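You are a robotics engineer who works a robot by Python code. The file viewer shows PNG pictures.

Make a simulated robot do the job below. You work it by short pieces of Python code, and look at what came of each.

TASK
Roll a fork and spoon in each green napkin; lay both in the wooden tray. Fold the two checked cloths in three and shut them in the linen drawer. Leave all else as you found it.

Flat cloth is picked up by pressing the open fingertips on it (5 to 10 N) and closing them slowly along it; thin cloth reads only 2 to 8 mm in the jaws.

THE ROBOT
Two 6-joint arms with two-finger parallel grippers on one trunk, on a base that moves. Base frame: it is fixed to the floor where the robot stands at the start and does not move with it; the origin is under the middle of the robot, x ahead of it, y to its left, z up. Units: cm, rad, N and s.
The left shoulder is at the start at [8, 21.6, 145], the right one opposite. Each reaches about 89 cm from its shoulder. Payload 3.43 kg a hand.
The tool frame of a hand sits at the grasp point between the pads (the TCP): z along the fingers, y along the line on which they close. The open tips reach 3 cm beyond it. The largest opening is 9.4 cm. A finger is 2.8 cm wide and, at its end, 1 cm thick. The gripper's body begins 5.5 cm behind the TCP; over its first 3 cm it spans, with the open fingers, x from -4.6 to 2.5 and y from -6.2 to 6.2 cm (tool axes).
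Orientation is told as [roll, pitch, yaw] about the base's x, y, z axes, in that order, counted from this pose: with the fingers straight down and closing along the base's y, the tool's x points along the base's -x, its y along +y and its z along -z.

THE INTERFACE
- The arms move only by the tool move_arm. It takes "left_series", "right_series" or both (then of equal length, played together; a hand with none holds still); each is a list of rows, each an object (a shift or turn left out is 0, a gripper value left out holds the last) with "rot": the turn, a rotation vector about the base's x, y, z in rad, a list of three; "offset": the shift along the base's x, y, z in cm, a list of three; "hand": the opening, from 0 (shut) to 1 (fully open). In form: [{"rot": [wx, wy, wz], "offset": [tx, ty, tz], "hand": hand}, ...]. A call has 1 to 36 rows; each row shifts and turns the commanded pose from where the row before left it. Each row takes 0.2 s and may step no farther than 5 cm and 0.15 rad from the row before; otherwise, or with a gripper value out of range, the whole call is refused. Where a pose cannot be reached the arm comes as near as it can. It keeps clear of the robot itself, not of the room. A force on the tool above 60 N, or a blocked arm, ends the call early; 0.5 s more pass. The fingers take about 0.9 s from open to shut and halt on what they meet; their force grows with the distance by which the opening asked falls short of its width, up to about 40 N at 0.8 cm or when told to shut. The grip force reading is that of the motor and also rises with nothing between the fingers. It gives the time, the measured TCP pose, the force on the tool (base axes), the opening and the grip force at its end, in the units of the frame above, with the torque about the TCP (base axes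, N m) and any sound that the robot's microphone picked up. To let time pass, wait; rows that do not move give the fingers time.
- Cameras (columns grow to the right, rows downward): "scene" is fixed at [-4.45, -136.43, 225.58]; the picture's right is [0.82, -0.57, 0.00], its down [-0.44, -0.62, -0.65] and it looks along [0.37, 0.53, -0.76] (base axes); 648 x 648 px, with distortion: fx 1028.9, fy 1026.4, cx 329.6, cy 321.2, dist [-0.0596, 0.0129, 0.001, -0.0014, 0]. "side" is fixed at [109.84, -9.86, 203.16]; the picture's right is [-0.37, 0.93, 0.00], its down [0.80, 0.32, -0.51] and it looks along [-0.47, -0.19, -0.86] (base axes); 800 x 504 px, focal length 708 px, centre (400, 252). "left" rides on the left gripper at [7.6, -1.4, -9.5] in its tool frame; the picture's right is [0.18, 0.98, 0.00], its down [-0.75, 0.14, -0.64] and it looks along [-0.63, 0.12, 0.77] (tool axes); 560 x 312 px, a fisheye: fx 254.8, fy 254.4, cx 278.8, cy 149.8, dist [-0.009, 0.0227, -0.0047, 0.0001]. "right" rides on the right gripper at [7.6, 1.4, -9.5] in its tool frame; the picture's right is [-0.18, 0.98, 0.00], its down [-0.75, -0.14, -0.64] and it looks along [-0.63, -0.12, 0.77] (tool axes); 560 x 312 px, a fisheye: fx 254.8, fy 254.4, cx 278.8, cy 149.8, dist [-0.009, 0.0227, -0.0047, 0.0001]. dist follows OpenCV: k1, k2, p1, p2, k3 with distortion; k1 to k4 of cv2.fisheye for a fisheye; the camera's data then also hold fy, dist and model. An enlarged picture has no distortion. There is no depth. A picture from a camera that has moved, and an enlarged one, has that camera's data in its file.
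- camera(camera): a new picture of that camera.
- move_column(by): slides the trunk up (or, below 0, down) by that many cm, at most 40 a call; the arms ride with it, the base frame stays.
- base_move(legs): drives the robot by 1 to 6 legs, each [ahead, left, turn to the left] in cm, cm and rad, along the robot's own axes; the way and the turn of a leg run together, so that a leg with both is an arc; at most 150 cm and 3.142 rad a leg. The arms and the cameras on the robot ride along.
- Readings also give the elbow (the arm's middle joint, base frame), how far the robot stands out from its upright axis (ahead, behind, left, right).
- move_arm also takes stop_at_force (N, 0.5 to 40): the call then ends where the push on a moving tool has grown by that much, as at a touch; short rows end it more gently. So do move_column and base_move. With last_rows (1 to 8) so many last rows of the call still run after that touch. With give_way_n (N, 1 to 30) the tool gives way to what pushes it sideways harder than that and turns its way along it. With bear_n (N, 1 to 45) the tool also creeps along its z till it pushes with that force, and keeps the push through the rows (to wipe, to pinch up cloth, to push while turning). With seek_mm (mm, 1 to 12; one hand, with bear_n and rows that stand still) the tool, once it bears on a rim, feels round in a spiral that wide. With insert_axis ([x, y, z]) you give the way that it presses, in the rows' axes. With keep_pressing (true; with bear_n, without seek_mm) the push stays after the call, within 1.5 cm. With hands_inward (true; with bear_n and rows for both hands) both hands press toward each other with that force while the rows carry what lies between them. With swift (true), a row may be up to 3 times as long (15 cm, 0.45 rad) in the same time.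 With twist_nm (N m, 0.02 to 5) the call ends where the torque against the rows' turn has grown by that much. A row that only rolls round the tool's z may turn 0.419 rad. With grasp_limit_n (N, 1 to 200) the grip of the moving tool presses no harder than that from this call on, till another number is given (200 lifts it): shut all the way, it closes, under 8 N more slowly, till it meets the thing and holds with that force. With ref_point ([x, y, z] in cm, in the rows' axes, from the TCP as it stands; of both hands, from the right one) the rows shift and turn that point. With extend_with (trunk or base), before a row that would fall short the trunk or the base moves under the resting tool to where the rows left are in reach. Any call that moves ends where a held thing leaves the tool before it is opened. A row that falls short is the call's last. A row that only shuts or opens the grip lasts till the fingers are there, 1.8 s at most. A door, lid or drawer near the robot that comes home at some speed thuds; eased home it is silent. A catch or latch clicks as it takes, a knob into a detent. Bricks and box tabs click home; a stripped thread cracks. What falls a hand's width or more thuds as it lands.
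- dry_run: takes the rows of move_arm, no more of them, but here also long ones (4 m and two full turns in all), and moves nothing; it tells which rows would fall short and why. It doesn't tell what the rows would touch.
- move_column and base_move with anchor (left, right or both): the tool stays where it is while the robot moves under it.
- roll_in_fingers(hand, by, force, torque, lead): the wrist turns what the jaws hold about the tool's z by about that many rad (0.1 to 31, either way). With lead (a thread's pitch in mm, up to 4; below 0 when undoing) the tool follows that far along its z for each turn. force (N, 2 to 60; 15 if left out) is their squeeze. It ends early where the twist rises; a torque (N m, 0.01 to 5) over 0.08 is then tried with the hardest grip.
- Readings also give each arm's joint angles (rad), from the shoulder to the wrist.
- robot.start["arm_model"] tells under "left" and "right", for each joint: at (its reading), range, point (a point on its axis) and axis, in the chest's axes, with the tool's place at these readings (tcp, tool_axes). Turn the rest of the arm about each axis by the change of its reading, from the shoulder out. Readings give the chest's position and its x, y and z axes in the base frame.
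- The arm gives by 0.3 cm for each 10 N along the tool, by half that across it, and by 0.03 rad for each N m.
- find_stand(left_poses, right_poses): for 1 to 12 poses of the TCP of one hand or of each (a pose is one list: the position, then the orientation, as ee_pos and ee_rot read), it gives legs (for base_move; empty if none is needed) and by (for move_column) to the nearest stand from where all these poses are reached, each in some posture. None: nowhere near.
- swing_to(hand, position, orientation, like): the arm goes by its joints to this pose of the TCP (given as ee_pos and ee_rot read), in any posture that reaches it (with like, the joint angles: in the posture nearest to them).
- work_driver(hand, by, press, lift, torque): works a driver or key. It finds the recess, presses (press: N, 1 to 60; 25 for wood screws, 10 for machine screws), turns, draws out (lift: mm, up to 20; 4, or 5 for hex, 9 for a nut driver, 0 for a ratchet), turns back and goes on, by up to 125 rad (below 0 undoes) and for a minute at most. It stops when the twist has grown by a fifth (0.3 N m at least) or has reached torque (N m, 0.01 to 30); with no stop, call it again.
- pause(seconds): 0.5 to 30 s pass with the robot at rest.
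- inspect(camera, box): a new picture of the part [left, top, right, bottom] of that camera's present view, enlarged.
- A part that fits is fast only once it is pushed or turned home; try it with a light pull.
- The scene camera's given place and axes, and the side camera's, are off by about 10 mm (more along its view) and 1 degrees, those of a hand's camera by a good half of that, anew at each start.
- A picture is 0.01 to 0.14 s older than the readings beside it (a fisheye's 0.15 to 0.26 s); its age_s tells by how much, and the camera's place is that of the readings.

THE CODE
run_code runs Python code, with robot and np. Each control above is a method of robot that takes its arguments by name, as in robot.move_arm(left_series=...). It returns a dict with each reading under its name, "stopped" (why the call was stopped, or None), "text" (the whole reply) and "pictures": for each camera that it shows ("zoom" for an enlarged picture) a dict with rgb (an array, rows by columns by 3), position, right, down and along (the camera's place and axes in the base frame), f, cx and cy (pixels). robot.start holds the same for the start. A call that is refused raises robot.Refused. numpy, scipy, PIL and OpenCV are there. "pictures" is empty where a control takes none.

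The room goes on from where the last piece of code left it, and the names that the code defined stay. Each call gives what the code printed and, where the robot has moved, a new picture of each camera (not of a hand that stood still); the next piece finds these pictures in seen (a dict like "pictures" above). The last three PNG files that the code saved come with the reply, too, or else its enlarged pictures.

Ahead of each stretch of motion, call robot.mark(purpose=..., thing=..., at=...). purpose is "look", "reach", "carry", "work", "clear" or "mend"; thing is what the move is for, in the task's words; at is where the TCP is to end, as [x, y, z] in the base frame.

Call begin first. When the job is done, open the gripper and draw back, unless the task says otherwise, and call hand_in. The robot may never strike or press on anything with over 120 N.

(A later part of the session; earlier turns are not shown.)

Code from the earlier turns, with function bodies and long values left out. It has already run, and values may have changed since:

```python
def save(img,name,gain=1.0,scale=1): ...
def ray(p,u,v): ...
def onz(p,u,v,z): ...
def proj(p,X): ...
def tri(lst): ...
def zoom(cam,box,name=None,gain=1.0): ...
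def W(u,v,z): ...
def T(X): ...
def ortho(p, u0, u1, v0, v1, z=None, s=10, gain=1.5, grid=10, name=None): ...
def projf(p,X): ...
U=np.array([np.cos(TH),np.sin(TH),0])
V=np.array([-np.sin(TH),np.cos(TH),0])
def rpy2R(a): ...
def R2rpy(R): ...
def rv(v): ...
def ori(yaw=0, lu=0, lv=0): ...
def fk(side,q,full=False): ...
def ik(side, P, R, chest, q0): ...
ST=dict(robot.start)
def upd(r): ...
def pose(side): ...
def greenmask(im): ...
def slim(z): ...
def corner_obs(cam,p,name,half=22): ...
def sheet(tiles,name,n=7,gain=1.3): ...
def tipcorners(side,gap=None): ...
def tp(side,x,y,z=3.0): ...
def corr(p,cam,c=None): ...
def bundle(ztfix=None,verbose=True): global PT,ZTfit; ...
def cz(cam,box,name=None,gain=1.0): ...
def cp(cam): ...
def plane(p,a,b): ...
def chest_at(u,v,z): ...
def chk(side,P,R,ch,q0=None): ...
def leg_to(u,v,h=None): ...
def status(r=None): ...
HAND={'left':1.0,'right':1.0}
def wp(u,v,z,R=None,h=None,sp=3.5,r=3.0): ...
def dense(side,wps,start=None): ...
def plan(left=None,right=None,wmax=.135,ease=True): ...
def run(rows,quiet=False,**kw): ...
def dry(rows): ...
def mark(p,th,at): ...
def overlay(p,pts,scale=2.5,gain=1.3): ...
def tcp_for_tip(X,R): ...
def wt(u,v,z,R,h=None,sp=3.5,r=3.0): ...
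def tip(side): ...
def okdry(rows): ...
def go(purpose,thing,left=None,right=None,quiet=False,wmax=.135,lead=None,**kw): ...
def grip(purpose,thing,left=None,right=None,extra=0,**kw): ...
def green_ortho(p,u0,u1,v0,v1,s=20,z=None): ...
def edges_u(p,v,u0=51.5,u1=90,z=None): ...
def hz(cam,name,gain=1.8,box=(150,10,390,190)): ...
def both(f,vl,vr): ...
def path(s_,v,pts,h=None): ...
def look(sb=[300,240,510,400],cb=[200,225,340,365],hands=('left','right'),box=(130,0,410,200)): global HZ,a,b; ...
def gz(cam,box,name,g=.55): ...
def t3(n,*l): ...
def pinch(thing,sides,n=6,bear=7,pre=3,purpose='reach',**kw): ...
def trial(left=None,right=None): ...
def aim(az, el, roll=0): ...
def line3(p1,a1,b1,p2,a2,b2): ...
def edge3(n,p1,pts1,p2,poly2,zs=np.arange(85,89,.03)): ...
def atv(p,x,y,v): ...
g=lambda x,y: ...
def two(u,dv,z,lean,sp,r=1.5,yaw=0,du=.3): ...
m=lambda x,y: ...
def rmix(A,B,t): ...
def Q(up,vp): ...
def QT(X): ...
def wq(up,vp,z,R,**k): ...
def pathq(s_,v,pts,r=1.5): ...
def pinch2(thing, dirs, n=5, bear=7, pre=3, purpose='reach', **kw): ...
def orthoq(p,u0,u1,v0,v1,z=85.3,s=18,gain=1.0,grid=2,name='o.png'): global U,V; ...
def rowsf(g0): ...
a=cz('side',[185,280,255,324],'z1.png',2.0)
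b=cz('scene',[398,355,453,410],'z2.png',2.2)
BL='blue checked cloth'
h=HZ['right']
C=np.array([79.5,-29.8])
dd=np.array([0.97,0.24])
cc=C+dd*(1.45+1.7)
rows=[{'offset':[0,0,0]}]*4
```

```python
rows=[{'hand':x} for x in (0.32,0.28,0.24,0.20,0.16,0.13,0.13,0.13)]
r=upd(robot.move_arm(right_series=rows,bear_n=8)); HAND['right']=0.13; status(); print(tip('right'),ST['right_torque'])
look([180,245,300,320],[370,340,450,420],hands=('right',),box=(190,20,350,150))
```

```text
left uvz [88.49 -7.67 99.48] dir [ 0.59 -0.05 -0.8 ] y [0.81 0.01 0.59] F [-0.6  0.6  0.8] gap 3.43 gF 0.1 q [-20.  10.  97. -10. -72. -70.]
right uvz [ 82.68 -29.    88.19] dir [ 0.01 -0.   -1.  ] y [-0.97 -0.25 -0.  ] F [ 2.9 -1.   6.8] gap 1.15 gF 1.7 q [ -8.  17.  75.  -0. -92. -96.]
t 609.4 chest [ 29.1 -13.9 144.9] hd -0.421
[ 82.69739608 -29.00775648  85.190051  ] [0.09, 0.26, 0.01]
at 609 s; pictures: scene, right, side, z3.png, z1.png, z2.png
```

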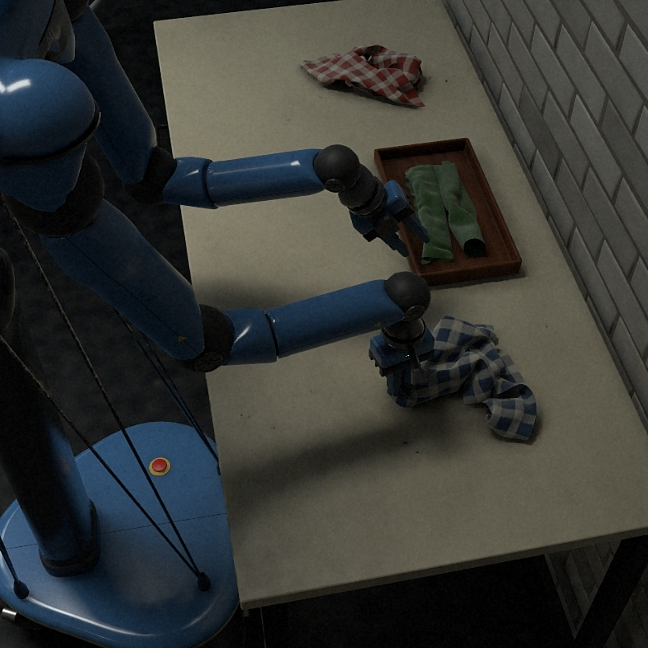

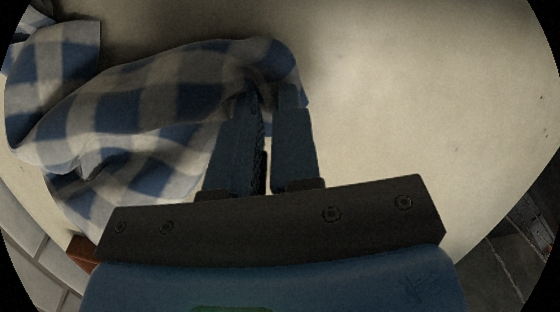

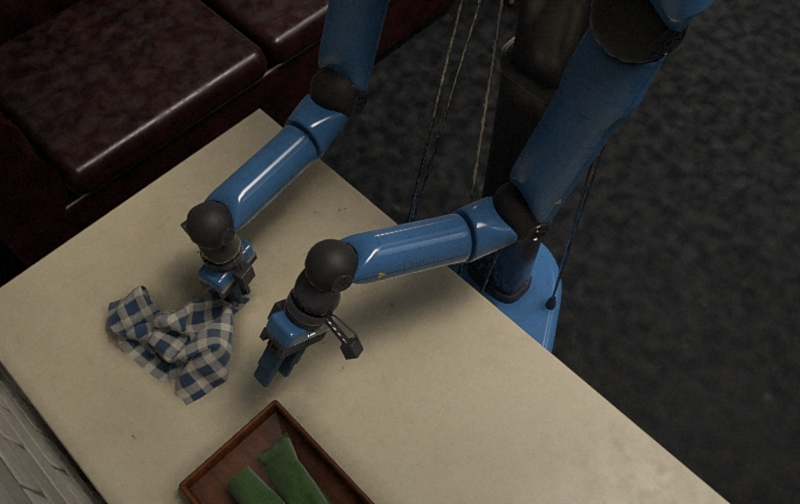

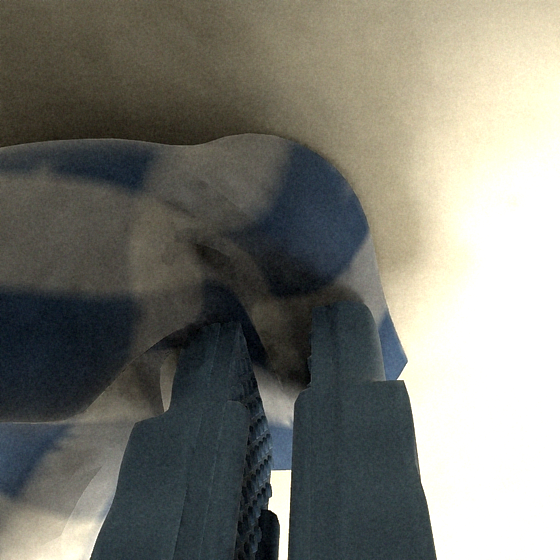

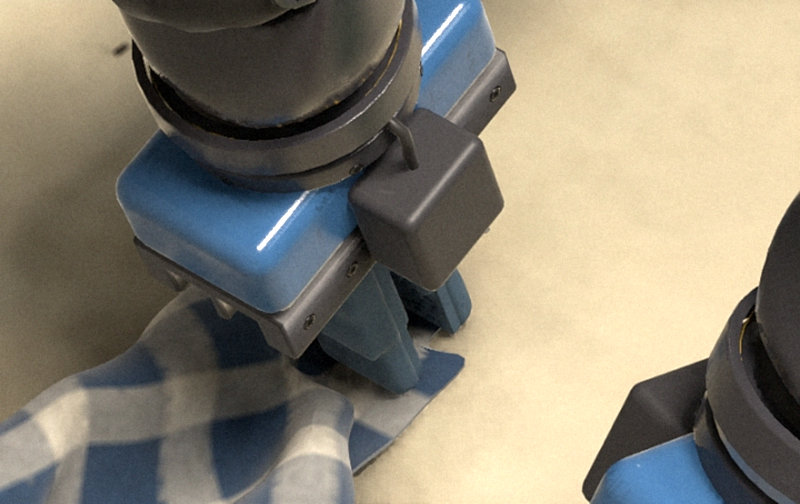

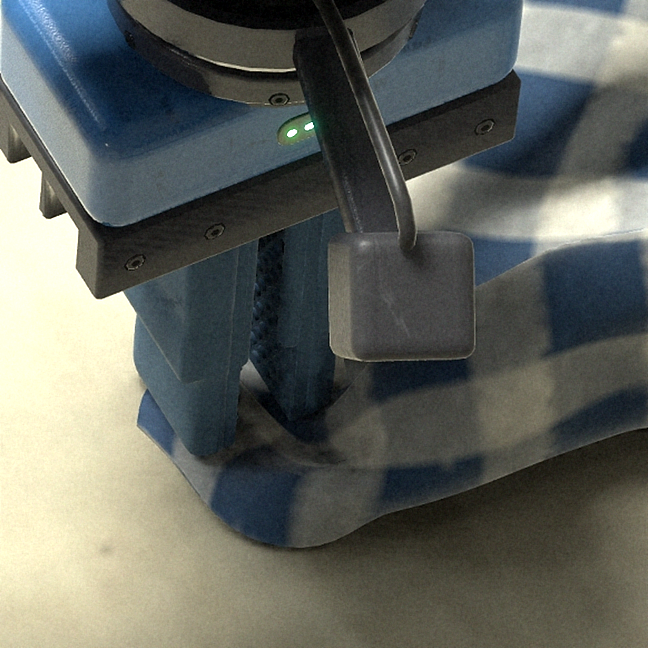

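```python
rows=[{'hand':x} for x in (0.08,0.04,0.0,0.0,0.0)]
r=upd(robot.move_arm(right_series=rows,bear_n=8)); HAND['right']=0.0; status(); print(tip('right'),ST['right_torque'])
look([180,245,300,320],[370,340,450,420],hands=('right',),box=(190,20,350,150))
```

```text
left uvz [88.52 -7.68 99.47] dir [ 0.59 -0.05 -0.8 ] y [0.81 0.01 0.59] F [-0.7  0.7  1.1] gap 3.43 gF 0.1 q [-20.  10.  97. -10. -72. -70.]
right uvz [ 82.65 -28.97  88.2 ] dir [-0.   -0.01 -1.  ] y [-0.97 -0.25  0.  ] F [3.3 0.2 6. ] gap 0.0 gF 23.5 q [ -9.  17.  75.  -0. -92. -96.]
t 611.8 chest [ 29.2 -13.9 144.9] hd -0.421
[ 82.64415062 -28.99014151  85.2000435 ] [-0.06, 0.31, 0.01]
at 612 s; pictures: scene, right, side, z3.png, z1.png, z2.png
```

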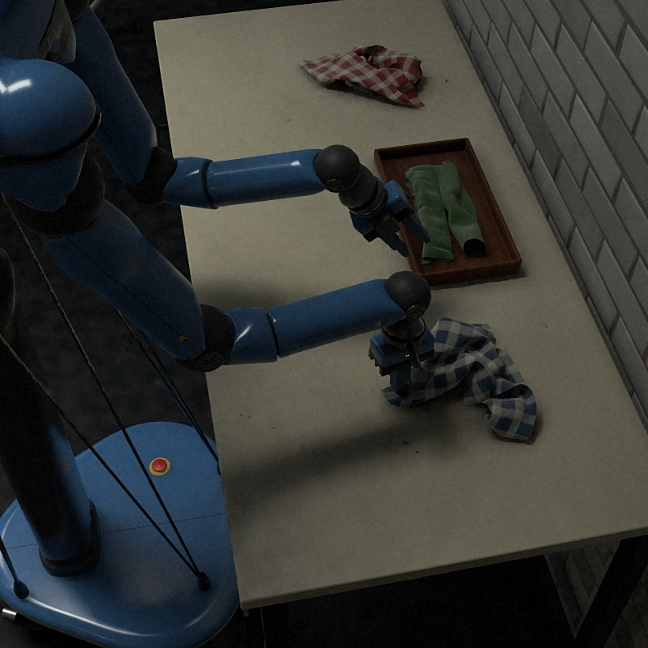

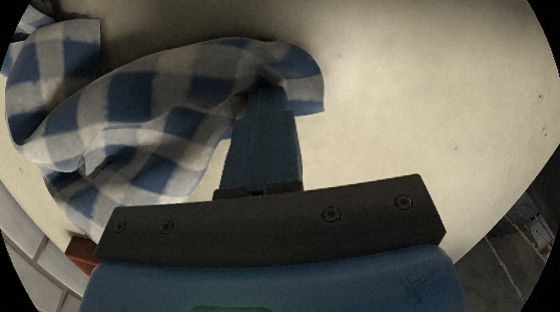

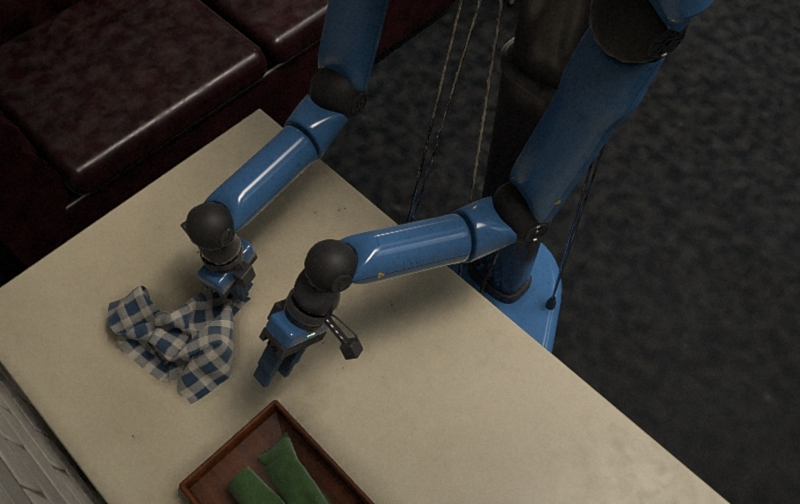

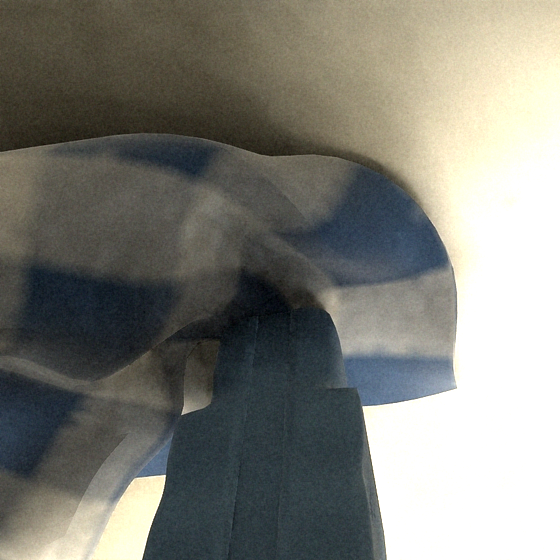

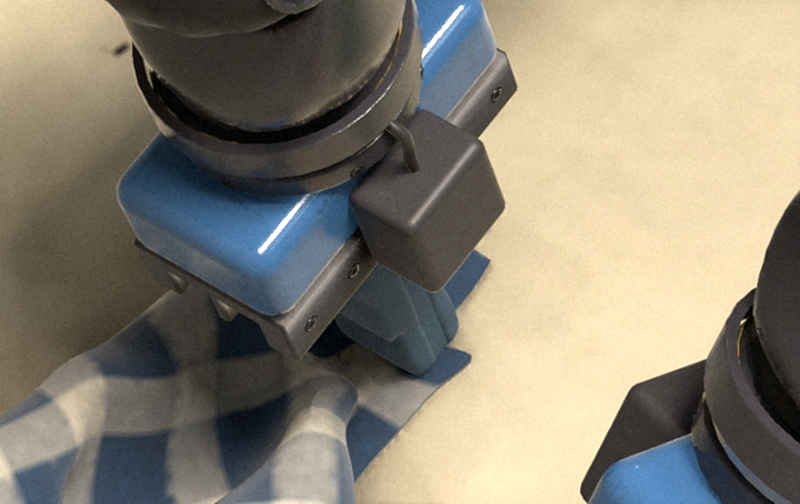

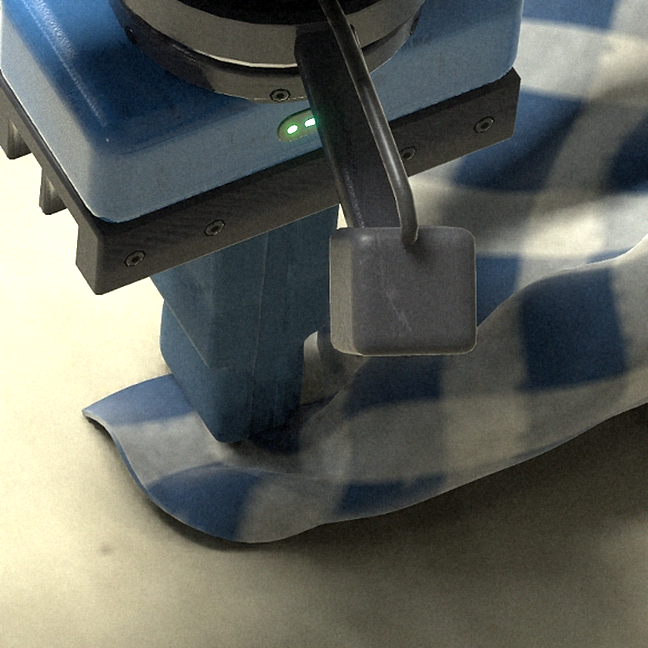

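```python
r=go('work',BL,right=[wt(82.4,-29.0,88.0,ori(104,0),sp=0.8)])
look([180,245,300,320],[370,330,460,420],hands=('right',),box=(190,20,350,150))
```

```text
left uvz [88.57 -7.7  99.45] dir [ 0.59 -0.05 -0.8 ] y [0.81 0.01 0.59] F [-0.6  0.8  1.1] gap 3.43 gF 0.2 q [-20.  10.  97. -10. -72. -70.]
right uvz [ 82.4  -29.03  90.77] dir [-0.  0. -1.] y [-0.97 -0.24  0.  ] F [ 2.4  1.  -1.4] gap 0.0 gF 23.3 q [ -8.  16.  80.   0. -97. -96.]
t 613.2 chest [ 29.2 -14.  144.9] hd -0.421
  | right joints allow a turn about the tool's z of: [4.538, -1.222]
at 613 s; pictures: scene, right, side, z3.png, z1.png, z2.png
```

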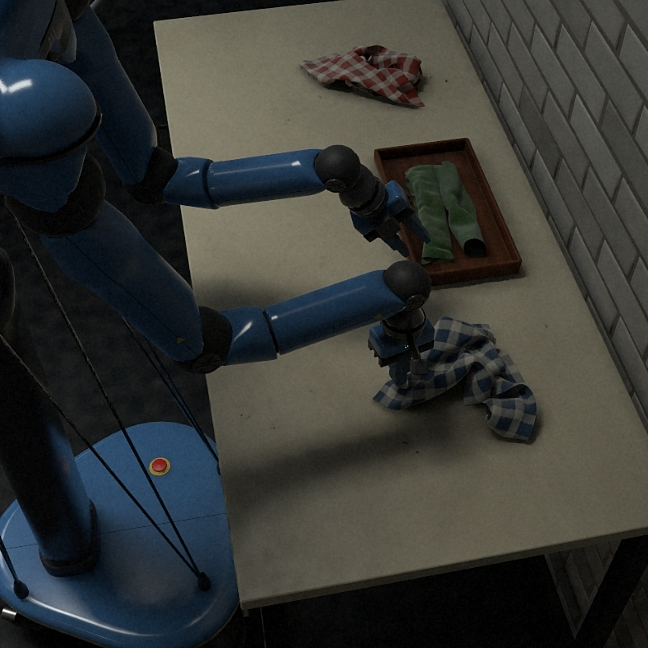

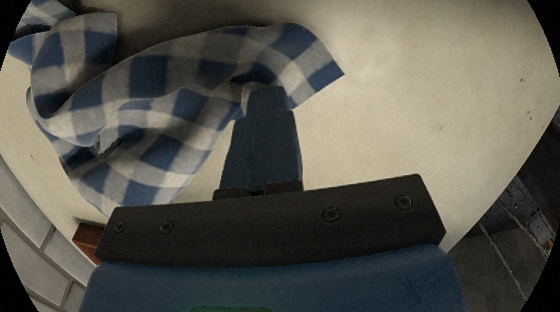

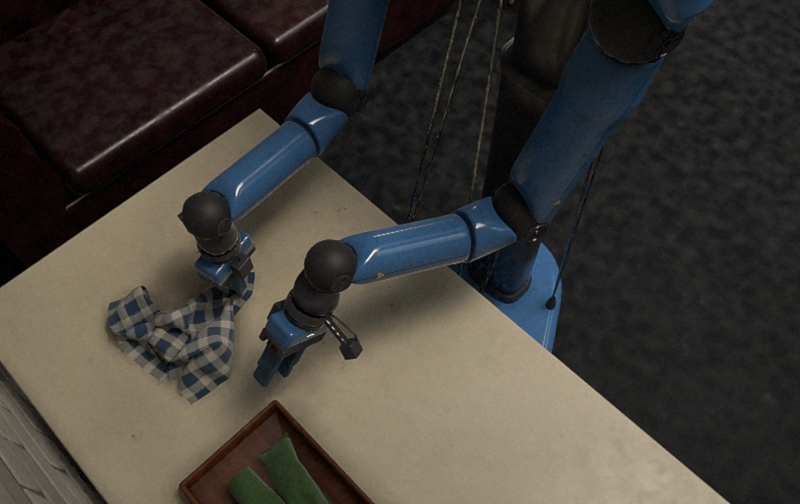

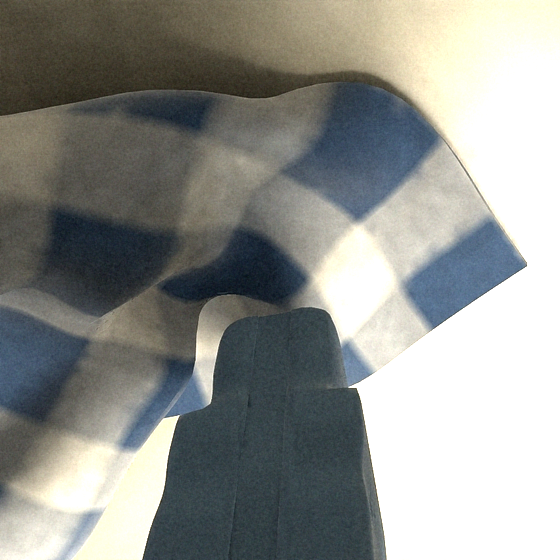

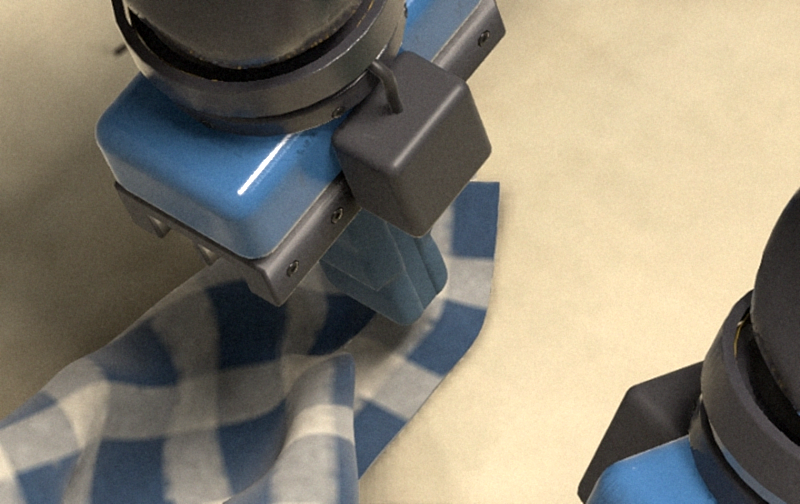

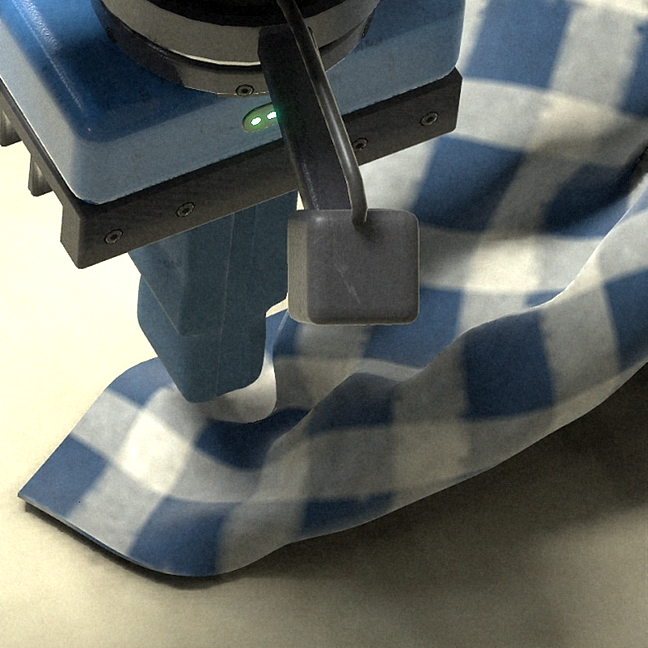

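```python
h=HZ['right']
t3('corner',(a,499,182),(b,20,495),(h,526,266))
t3('hem1 blue1 end',(a,493,258),(b,70,433),(h,431,330))
t3('hem1 blue2 start',(a,488,308),(b,108,385),(h,375,370))
t3('hem2 blue1 end',(b,67,520),(h,496,218))
t3('hem2 blue2 start',(b,128,558),(h,449,144))
t3('hem2 blue2 end',(b,216,575),(h,336,84))
t3('white sq',(b,160,452),(h,353,268))
t3('bump',(b,272,405),(h,205,305))
o=ortho(cp('right'),74,90,-38,-22,z=85.2,s=36,gain=2.0,grid=1,name='o2.png')
o=ortho(a,74,90,-38,-22,z=85.2,s=36,gain=2.0,grid=1,name='o1.png')
```

```text
corner [ 77.8 -30.6  85.4] [0.01, 0.03, 0.03]
hem1 blue1 end [ 79.4 -28.9  85.1] [0.0, 0.01, 0.01]
hem1 blue2 start [ 80.6 -27.8  85.2] [0.04, 0.09, 0.09]
hem2 blue1 end [ 78.7 -31.6  85.6] [0.06, 0.06]
hem2 blue2 start [ 79.8 -32.9  85.5] [0.1, 0.1]
hem2 blue2 end [ 81.8 -33.6  85.2] [0.01, 0.01]
white sq [ 81.3 -30.5  86. ] [0.07, 0.07]
bump [ 84.1 -29.6  86. ] [0.03, 0.03]
at 613 s; pictures: o2.png, o1.png
```

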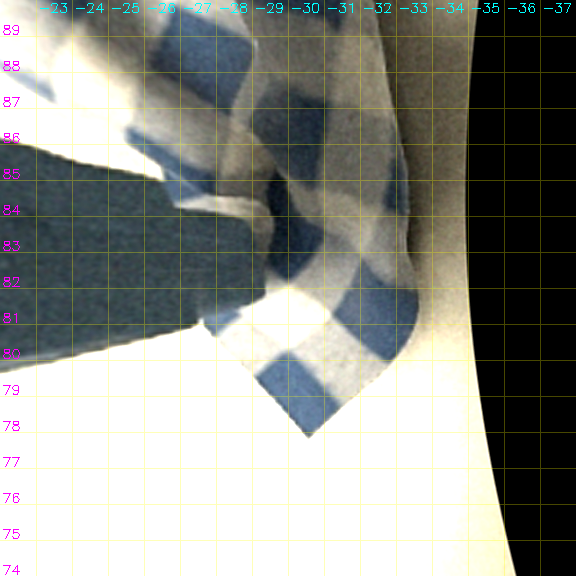

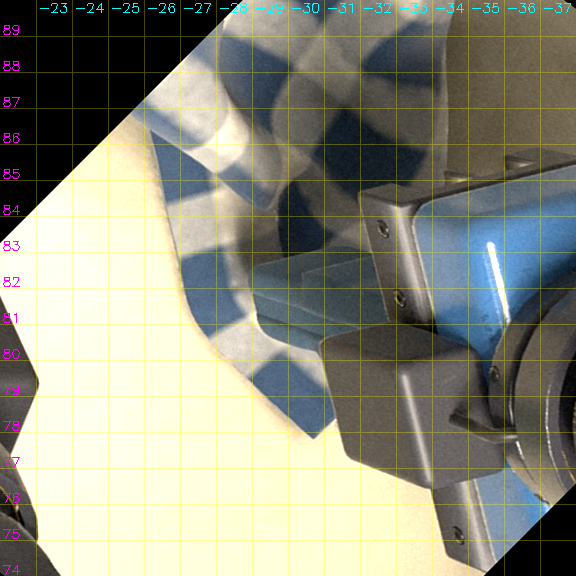

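```python
r=go('mend',BL,right=[wt(80.3,-30.3,88.0,ori(92,0),h=0.55,sp=1.0,r=0.6),wt(80.05,-30.55,87.0,ori(90,0.5),h=0.55,sp=0.8,r=0.4),wt(80.05,-30.55,85.6,ori(90,1),h=0.55,sp=0.7)],quiet=True)
print(tip('right'))
r=pinch(BL,['right'],n=10,bear=8,pre=4,grasp_limit_n=20)
look([190,235,310,310],[360,340,450,430],hands=('right',),box=(190,20,350,150))
```

```text
[ 79.9959003  -30.63289958  85.53038999]
left uvz [88.51 -7.67 99.48] dir [ 0.59 -0.05 -0.8 ] y [0.81 0.01 0.59] F [-0.2  0.4  1.1] gap 3.43 gF 0.2 q [-20.  10.  97. -10. -72. -70.]
right uvz [ 80.04 -30.61  88.16] dir [ 0.02  0.01 -1.  ] y [-1.   -0.   -0.02] F [ 0.6 -1.2  7.8] gap 0.21 gF 20.2 q [ -7.  12.  82.   0. -93. -84.]
t 622.1 chest [ 29.2 -13.9 144.9] hd -0.421
  | left_mean force: [-0.17, 0.63, 1.08]
  | right_mean force: [2.48, -0.83, 7.2]
  | right joints allow a turn about the tool's z of: [4.363, -1.396]
at 622 s; pictures: scene, right, side, z3.png, z1.png, z2.png
```

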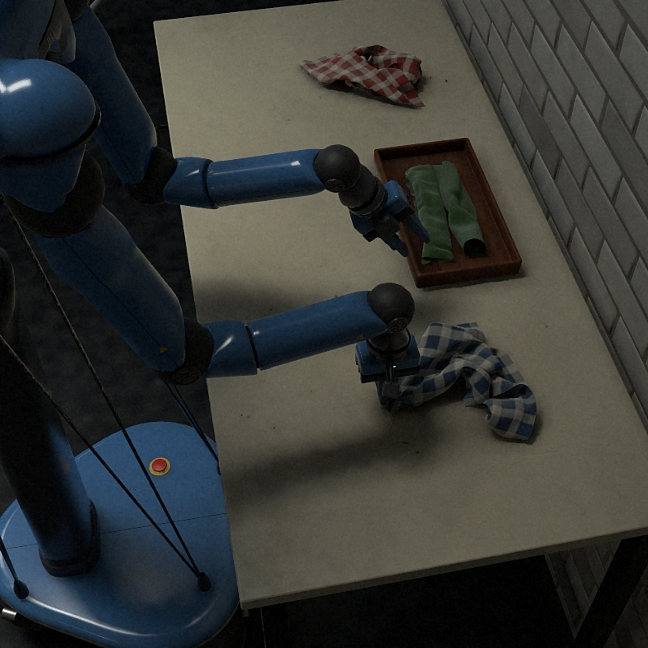

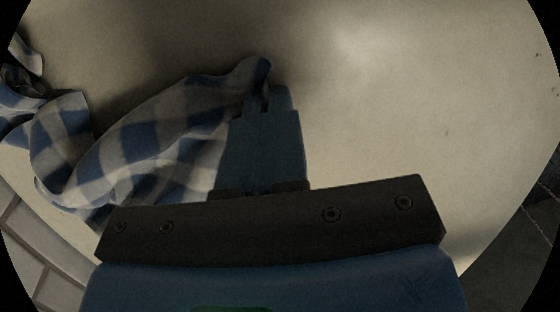

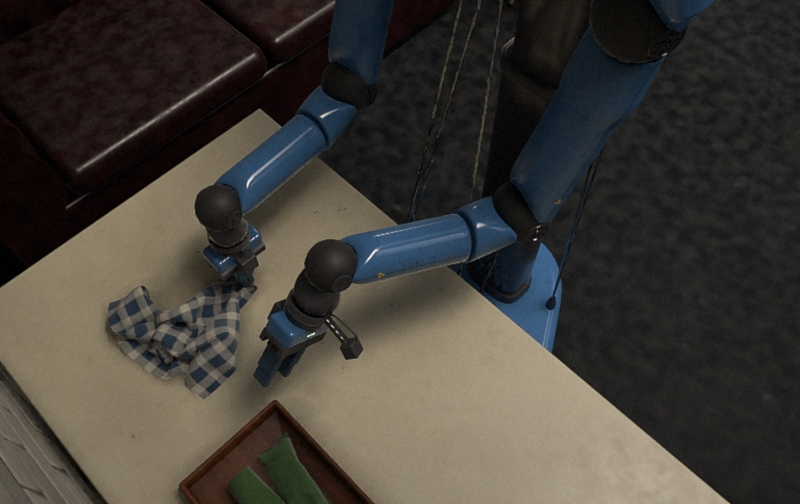

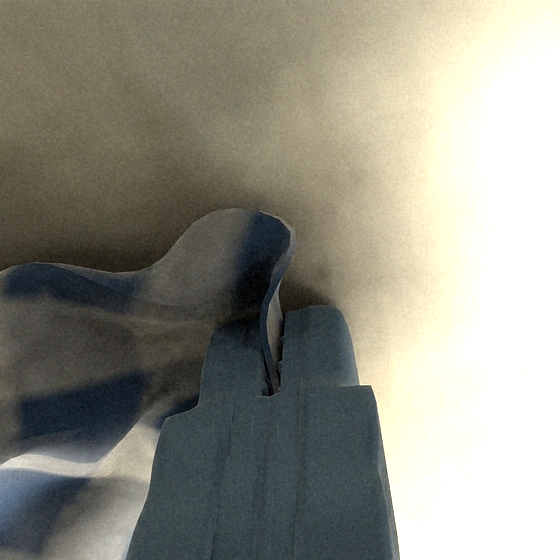

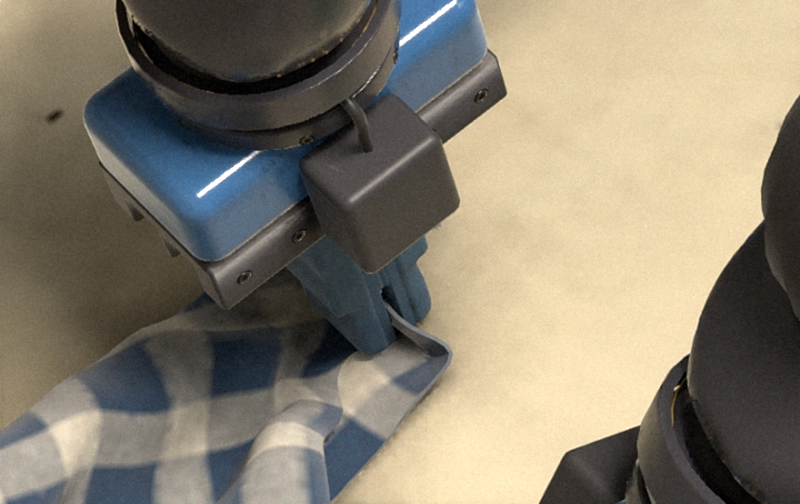

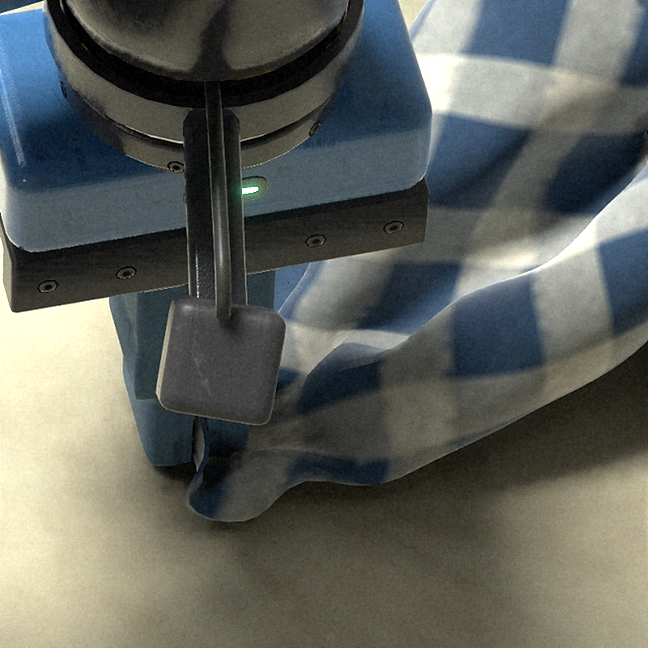

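```python
def TU(R): return np.round(np.array([[U@R[:,i],V@R[:,i],R[2,i]] for i in range(3)]),2)
print(TU(aim(-45,18)))
Rr=[wt(80.5,-30.3,90,ori(90,3),sp=1.5,r=2),wt(83,-29,102,ori(93,25),sp=2.5),wt(87,-26,119,ori(97,56),sp=2.8),wt(88,-25,133,ori(100,76),sp=2.2)]
L=[wt(89,-6.5,97.5,rmix(pose('left')[1],aim(-45,18),0.1),h=0.4),wt(85,-4,99,rmix(pose('left')[1],aim(-45,18),0.4),h=0.45),wt(80,-3,101,rmix(pose('left')[1],aim(-45,18),0.75),h=0.5),wt(77,-3,102,aim(-45,18),h=0.5)]
r=go('work',BL,left=L,right=Rr)
```

```text
[[-0.22  0.22 -0.95]
 [ 0.71  0.71  0.  ]
 [ 0.67 -0.67 -0.31]]
left uvz [ 75.03  -0.95 102.91] dir [ 0.67 -0.67 -0.31] y [ 0.71  0.71 -0.  ] F [-2.2 -0.1  2. ] gap 4.74 gF 0.0 q [ 13. -18. 114.  65. -62. -72.]
right uvz [ 84.97 -25.06 133.37] dir [ 0.97 -0.01 -0.25] y [-0.24 -0.17 -0.95] F [2.6 2.3 0.6] gap 0.21 gF 20.6 q [-21.  16. 140. -21. -81. -91.]
t 626.8 chest [ 29.2 -13.9 144.9] hd -0.421
  | left joints allow a turn about the tool's z of: [1.745, -4.189]
  | right joints allow a turn about the tool's z of: [4.538, -1.396]
at 627 s; pictures: scene, right, left, side
```

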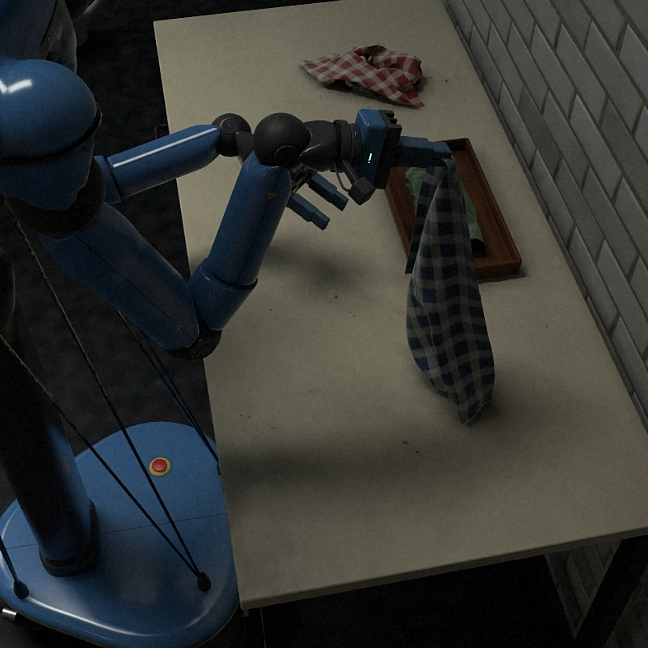

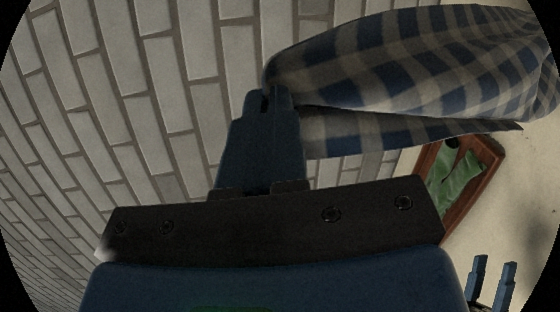

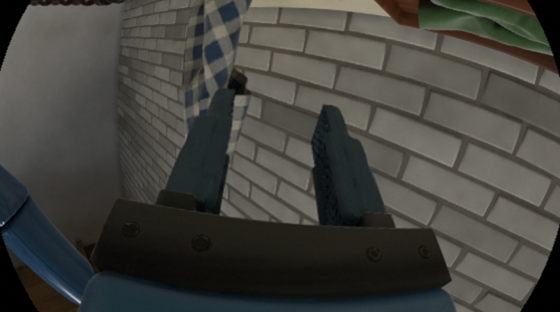

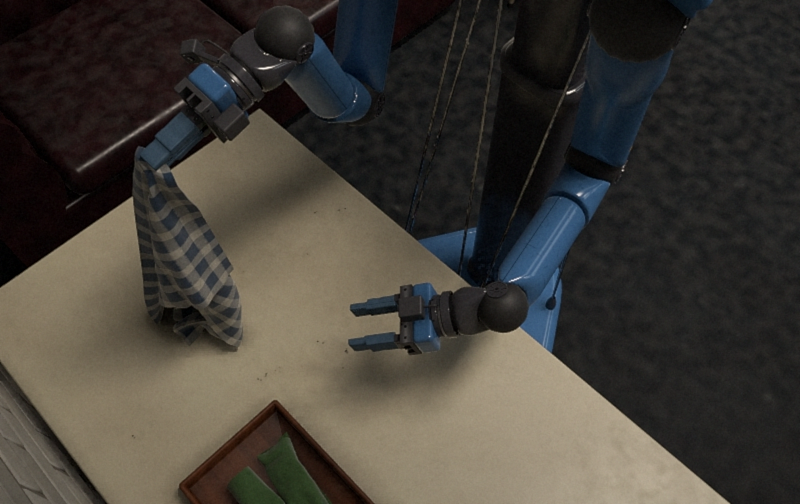

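```python
a=gz('side',[60,140,340,365],'z1.png',0.6)
b=gz('scene',[305,140,595,430],'z2.png',0.5)
hl=gz('left',[130,0,330,200],'z3.png',0.6)
```

```text
at 630 s; pictures: z1.png, z2.png, z3.png
```

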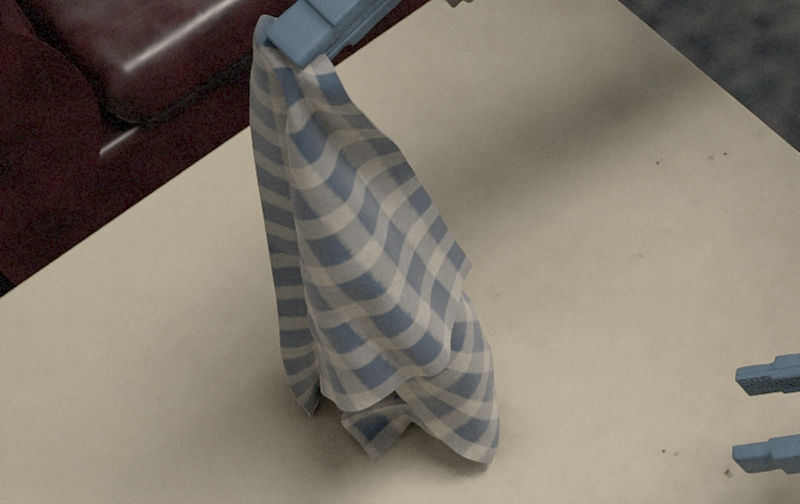

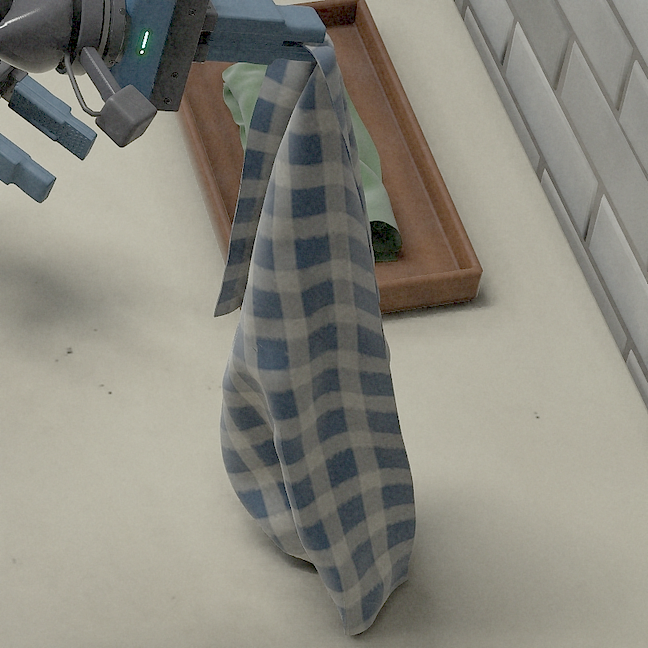

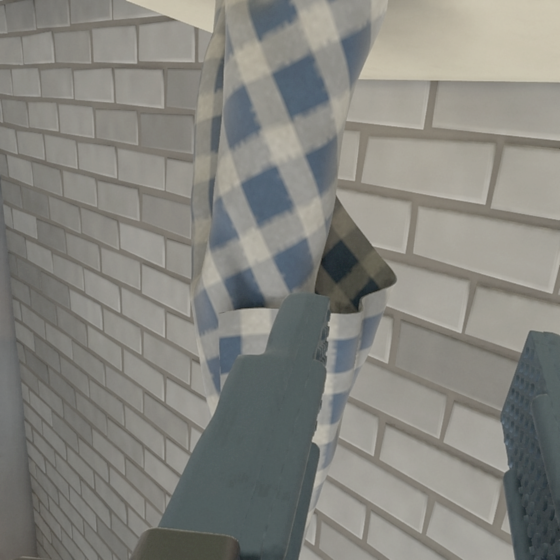

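```python
B=t3('corner B',(a,471,265),(b,215,316),(hl,220,312))
t3('top of hem',(a,322,56),(b,268,66))
t3('low corner',(a,312,415),(b,352,636))
print(T(onz(a,375,459,85.2)),T(onz(a,490,464,85.2)))
print(tip('right'))
a2=gz('side',[190,225,260,280],'z1.png',0.6)
b2=gz('scene',[385,225,445,285],'z2.png',0.45)
hr=gz('right',[240,0,560,180],'z3.png',0.55)
```

```text
corner B [ 83.4 -23.6 106. ] [0.06, 0.06, 0.01]
top of hem [ 85.6 -25.3 130.5] [0.68, 0.68]
low corner [ 94.6 -36.1  80.7] [1.98, 1.98]
[ 95.49063149 -27.40575704  85.2       ] [ 89.28830465 -20.61085406  85.2       ]
[ 87.87707675 -25.07827492 132.63309085]
at 630 s; pictures: z1.png, z2.png, z3.png
```

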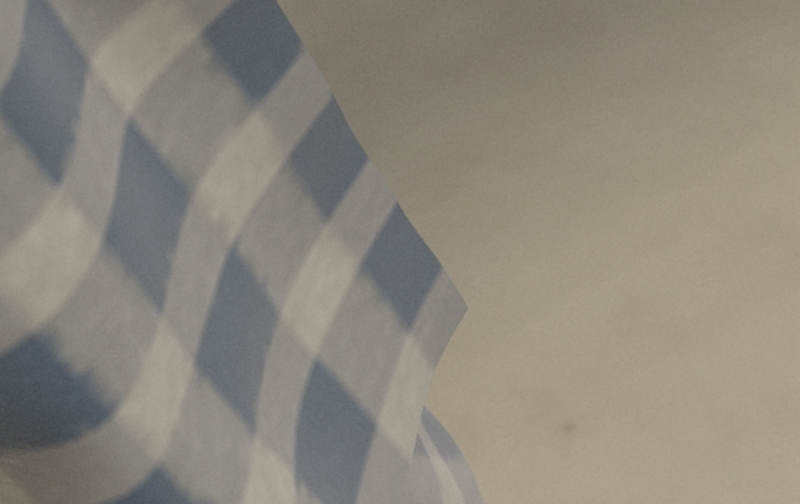

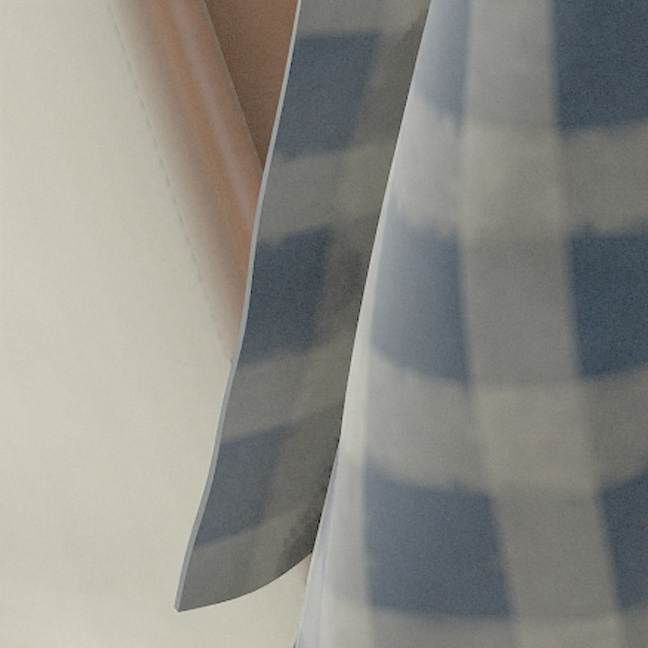

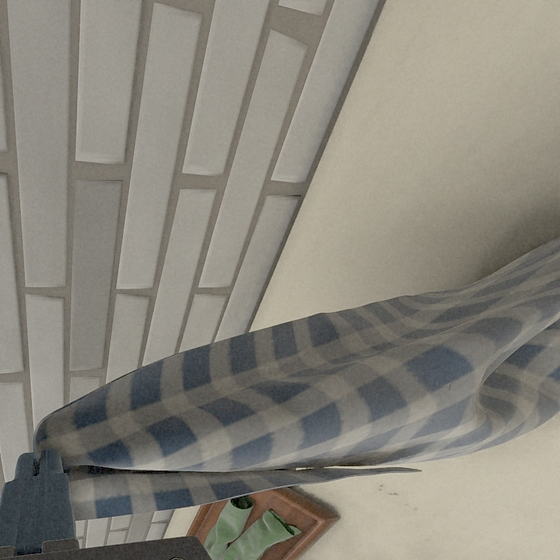

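```python
t3('B',(a2,467,309),(b2,178,610))
t3('hem blue1 bottom',(a2,441,267),(b2,193,548))
t3('hem blue1 top',(a2,398,203),(b2,219,443))
t3('hem blue2 bot',(a2,369,161),(b2,233,371))
t3('inner blue1 bottom',(a2,410,332),(b2,258,524))
for z in (106,105.8):
    print(z,[np.round(T(onz(a2,x,y,z)),1) for x,y in ((467,309),(432,372),(419,415),(413,458))])
    print(z,[np.round(T(onz(b2,x,y,z)),1) for x,y in ((178,610),(245,595),(312,553))])
print([np.round(T(onz(a,x,y,105)),1) for x,y in ((471,265),(455,320),(447,362),(410,378),(350,410))])
t3('curl',(a,447,365),(hl,360,312))
t3('curl2',(a,410,378),(hl,396,281))
```

```text
B [ 83.4 -23.5 105.8] [0.05, 0.05]
hem blue1 bottom [ 83.5 -23.6 107.3] [0.05, 0.05]
hem blue1 top [ 83.7 -23.7 109.6] [0.05, 0.05]
hem blue2 bot [ 83.9 -23.7 111.1] [0.08, 0.08]
inner blue1 bottom [ 84.6 -23.1 107. ] [0.04, 0.04]
106 [array([ 83.5, -23.4, 106. ]), array([ 84.7, -22.9, 106. ]), array([ 85.3, -22.4, 106. ]), array([ 85.9, -21.8, 106. ])]
106 [array([ 83.3, -23.6, 106. ]), array([ 84.3, -23.5, 106. ]), array([ 85.5, -22.9, 106. ])]
105.8 [array([ 83.4, -23.5, 105.8]), array([ 84.6, -23. , 105.8]), array([ 85.3, -22.5, 105.8]), array([ 85.9, -21.9, 105.8])]
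105.8 [array([ 83.3, -23.4, 105.8]), array([ 84.4, -23.3, 105.8]), array([ 85.5, -22.7, 105.8])]
[array([ 83.3, -24.2, 105. ]), array([ 86.8, -21.4, 105. ]), array([ 89.2, -19.2, 105. ]), array([ 91.7, -20. , 105. ]), array([ 96., -21., 105.])]
curl [ 89.5 -18.9 105. ] [0.22, 0.22]
curl2 [ 92.2 -20.  103.5] [1.02, 1.02]
at 630 s; pictures: none, as the robot has not moved
```

```python
for x,y in ((243,300),(240,330),(228,370)):
    print('scene',[np.round(atv(b,x,y,v),1) for v in (-24,-26,-28,-30)])
for x,y in ((196,300),(193,260),(200,350)):
    print('left',[np.round(atv(hl,x,y,v),1) for v in (-24,-26,-28,-30)])
for x,y in ((400,466),(440,462),(470,455)):
    print('right',[np.round(atv(hr,x,y,v),1) for v in (-26,-28,-30)])
print(T(np.array(ST['right_elbow'])))
for az in (-15,0,10,20):
    for el in (18,30):
        R=aim(az,el); P=W(85.6,-22.9,107.3)-3*R[:,2]
        print(az,el,chk('left',P,R,chest_at(29.2,-13.9,145)))
```

```text
scene [array([ 85.2, -24. , 107.8]), array([ 84.5, -26. , 110.1]), array([ 83.8, -28. , 112.4]), array([ 83.2, -30. , 114.6])]
scene [array([ 85.2, -24. , 104.6]), array([ 84.5, -26. , 107. ]), array([ 83.8, -28. , 109.3]), array([ 83.2, -30. , 111.7])]
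scene [array([ 84.6, -24. , 100.4]), array([ 83.9, -26. , 102.8]), array([ 83.3, -28. , 105.2]), array([ 82.6, -30. , 107.7])]
left [array([ 82.2, -24. , 105.4]), array([ 83.3, -26. , 105.8]), array([ 84.3, -28. , 106.3]), array([ 85.4, -30. , 106.8])]
left [array([ 82. , -24. , 103.2]), array([ 83. , -26. , 103.6]), array([ 84.1, -28. , 103.9]), array([ 85.1, -30. , 104.2])]
left [array([ 82.5, -24. , 108.3]), array([ 83.6, -26. , 108.9]), array([ 84.7, -28. , 109.6]), array([ 85.7, -30. , 110.2])]
right [array([ 82.1, -26. , 114. ]), array([ 80.1, -28. , 120.4]), array([ 78.1, -30. , 126.8])]
right [array([ 81.8, -26. , 111.4]), array([ 79.9, -28. , 118.6]), array([ 78. , -30. , 125.8])]
right [array([ 81.9, -26. , 108.6]), array([ 80. , -28. , 116.7]), array([ 78. , -30. , 124.7])]
[ 49.55055364 -30.77909411 111.1       ]
-15 18 (array([-43.,   2., 105., -39., -44.,  40.]), np.float64(0.0), array([ 41.,   4., 109.]))
-15 30 (array([-41.,   7., 108., -26., -60.,  28.]), np.float64(0.0), array([ 43.,   3., 109.]))
0 18 (array([-50.,   8.,  98., -57., -59.,  59.]), np.float64(0.0), array([ 43.,   1., 110.]))
0 30 (array([-47.,  11., 101., -43., -70.,  46.]), np.float64(0.0), array([ 44.,  -0., 110.]))
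10 18 (array([-53.,  13.,  91., -64., -69.,  67.]), np.float64(0.0), array([ 44.,  -2., 111.]))
10 30 (array([-50.,  16.,  95., -50., -77.,  56.]), np.float64(0.0), array([ 46.,  -3., 111.]))
20 18 (array([-54.,  19.,  83., -69., -79.,  74.]), np.float64(0.0), array([ 46.,  -5., 112.]))
20 30 (array([-52.,  21.,  88., -56., -85.,  65.]), np.float64(0.0), array([ 47.,  -5., 112.]))
at 630 s; pictures: none, as the robot has not moved
```

```python
Bc=np.array([83.4,-23.5,105.8])
def gpose(az,el,depth,lat=0.4,up=1.25):
    R=aim(az,el); d=np.array([np.cos(np.radians(az)),np.sin(np.radians(az)),0]); n=np.array([-d[1],d[0],0])
    dz=np.array([U@R[:,2],V@R[:,2],R[2,2]])
    p=Bc+n*lat+np.array([0,0,up])+dz*depth
    return p,R
for az,el in ((12,12),(5,12),(0,15)):
    p0,R=gpose(az,el,-3.5); p1,_=gpose(az,el,2.4)
    L=[wt(76,-14,106,rmix(pose('left')[1],R,0.6),h=0.3),wt(*p0,R,h=0.27,r=1),wt(*p1,R,h=0.27)]
    print(az,el,np.round(p1,1)); t=trial(L,None); print(t)
```

```text
12 12 [ 85.6 -22.6 106.6]
(11, 'left hand would fall short: row 8, 9 (row 8: the arm would meet the other arm; short by 1.8 cm and 0.052 rad; another posture of the arm reaches the last pose; with extend_with the robot looks for a place from which the rows are in reach)')
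5 12 [ 85.7 -22.9 106.6]
(10, 'left hand would fall short: row 8 (row 8: the arm would meet the other arm; short by 2.6 cm and 0.07 rad; another posture of the arm reaches the last pose; with extend_with the robot looks for a place from which the rows are in reach)')
0 15 [ 85.7 -23.1 106.4]
(10, 'left hand would fall short: row 8 (row 8: the arm would meet the other arm; short by 1.5 cm and 0.035 rad; another posture of the arm reaches the last pose; with extend_with the robot looks for a place from which the rows are in reach)')
at 630 s; pictures: scene, side
```

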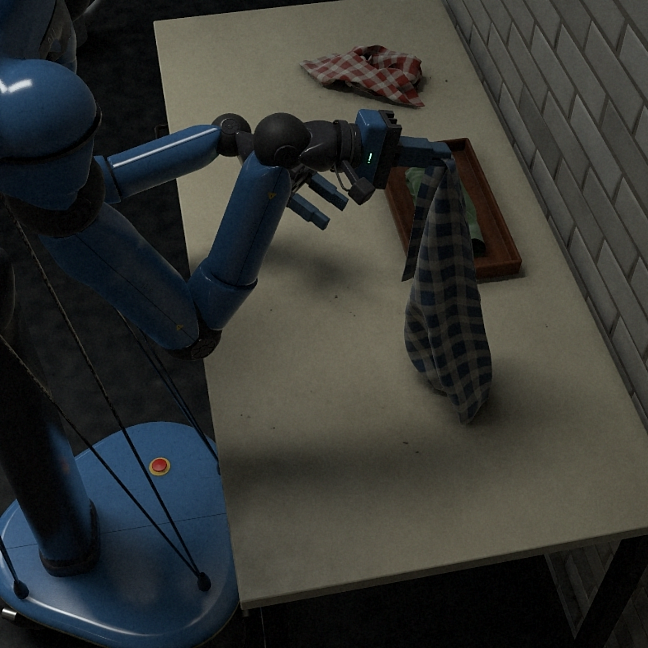

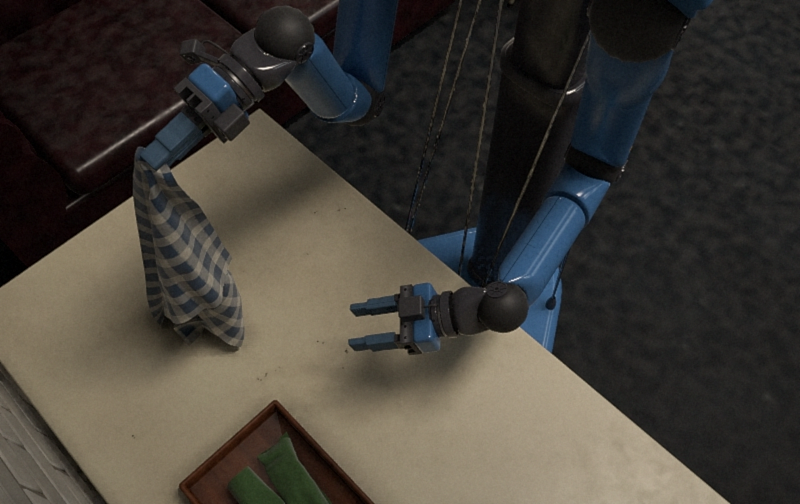

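```python
R=aim(5,12)
L=[wt(79,-12,105,rmix(pose('left')[1],R,0.55),h=0.35,sp=2.5),wt(83.0,-21.0,109.5,R,h=0.27,sp=2.0)]
Rr=[wt(91,-24,134.3,ori(98,77),sp=1.0),wt(94,-23,135.5,ori(96,78),sp=1.0)]
print(trial(L,Rr))
```

```text
(12, 'left hand would fall short: row 11 (row 11: the arm would meet the other arm; short by 1.4 cm and 0.052 rad; the last pose is in reach with the trunk moved by 5.0 cm; with extend_with the robot looks for a place from which the rows are in reach)\nright hand wou')
at 630 s; pictures: scene, side
```

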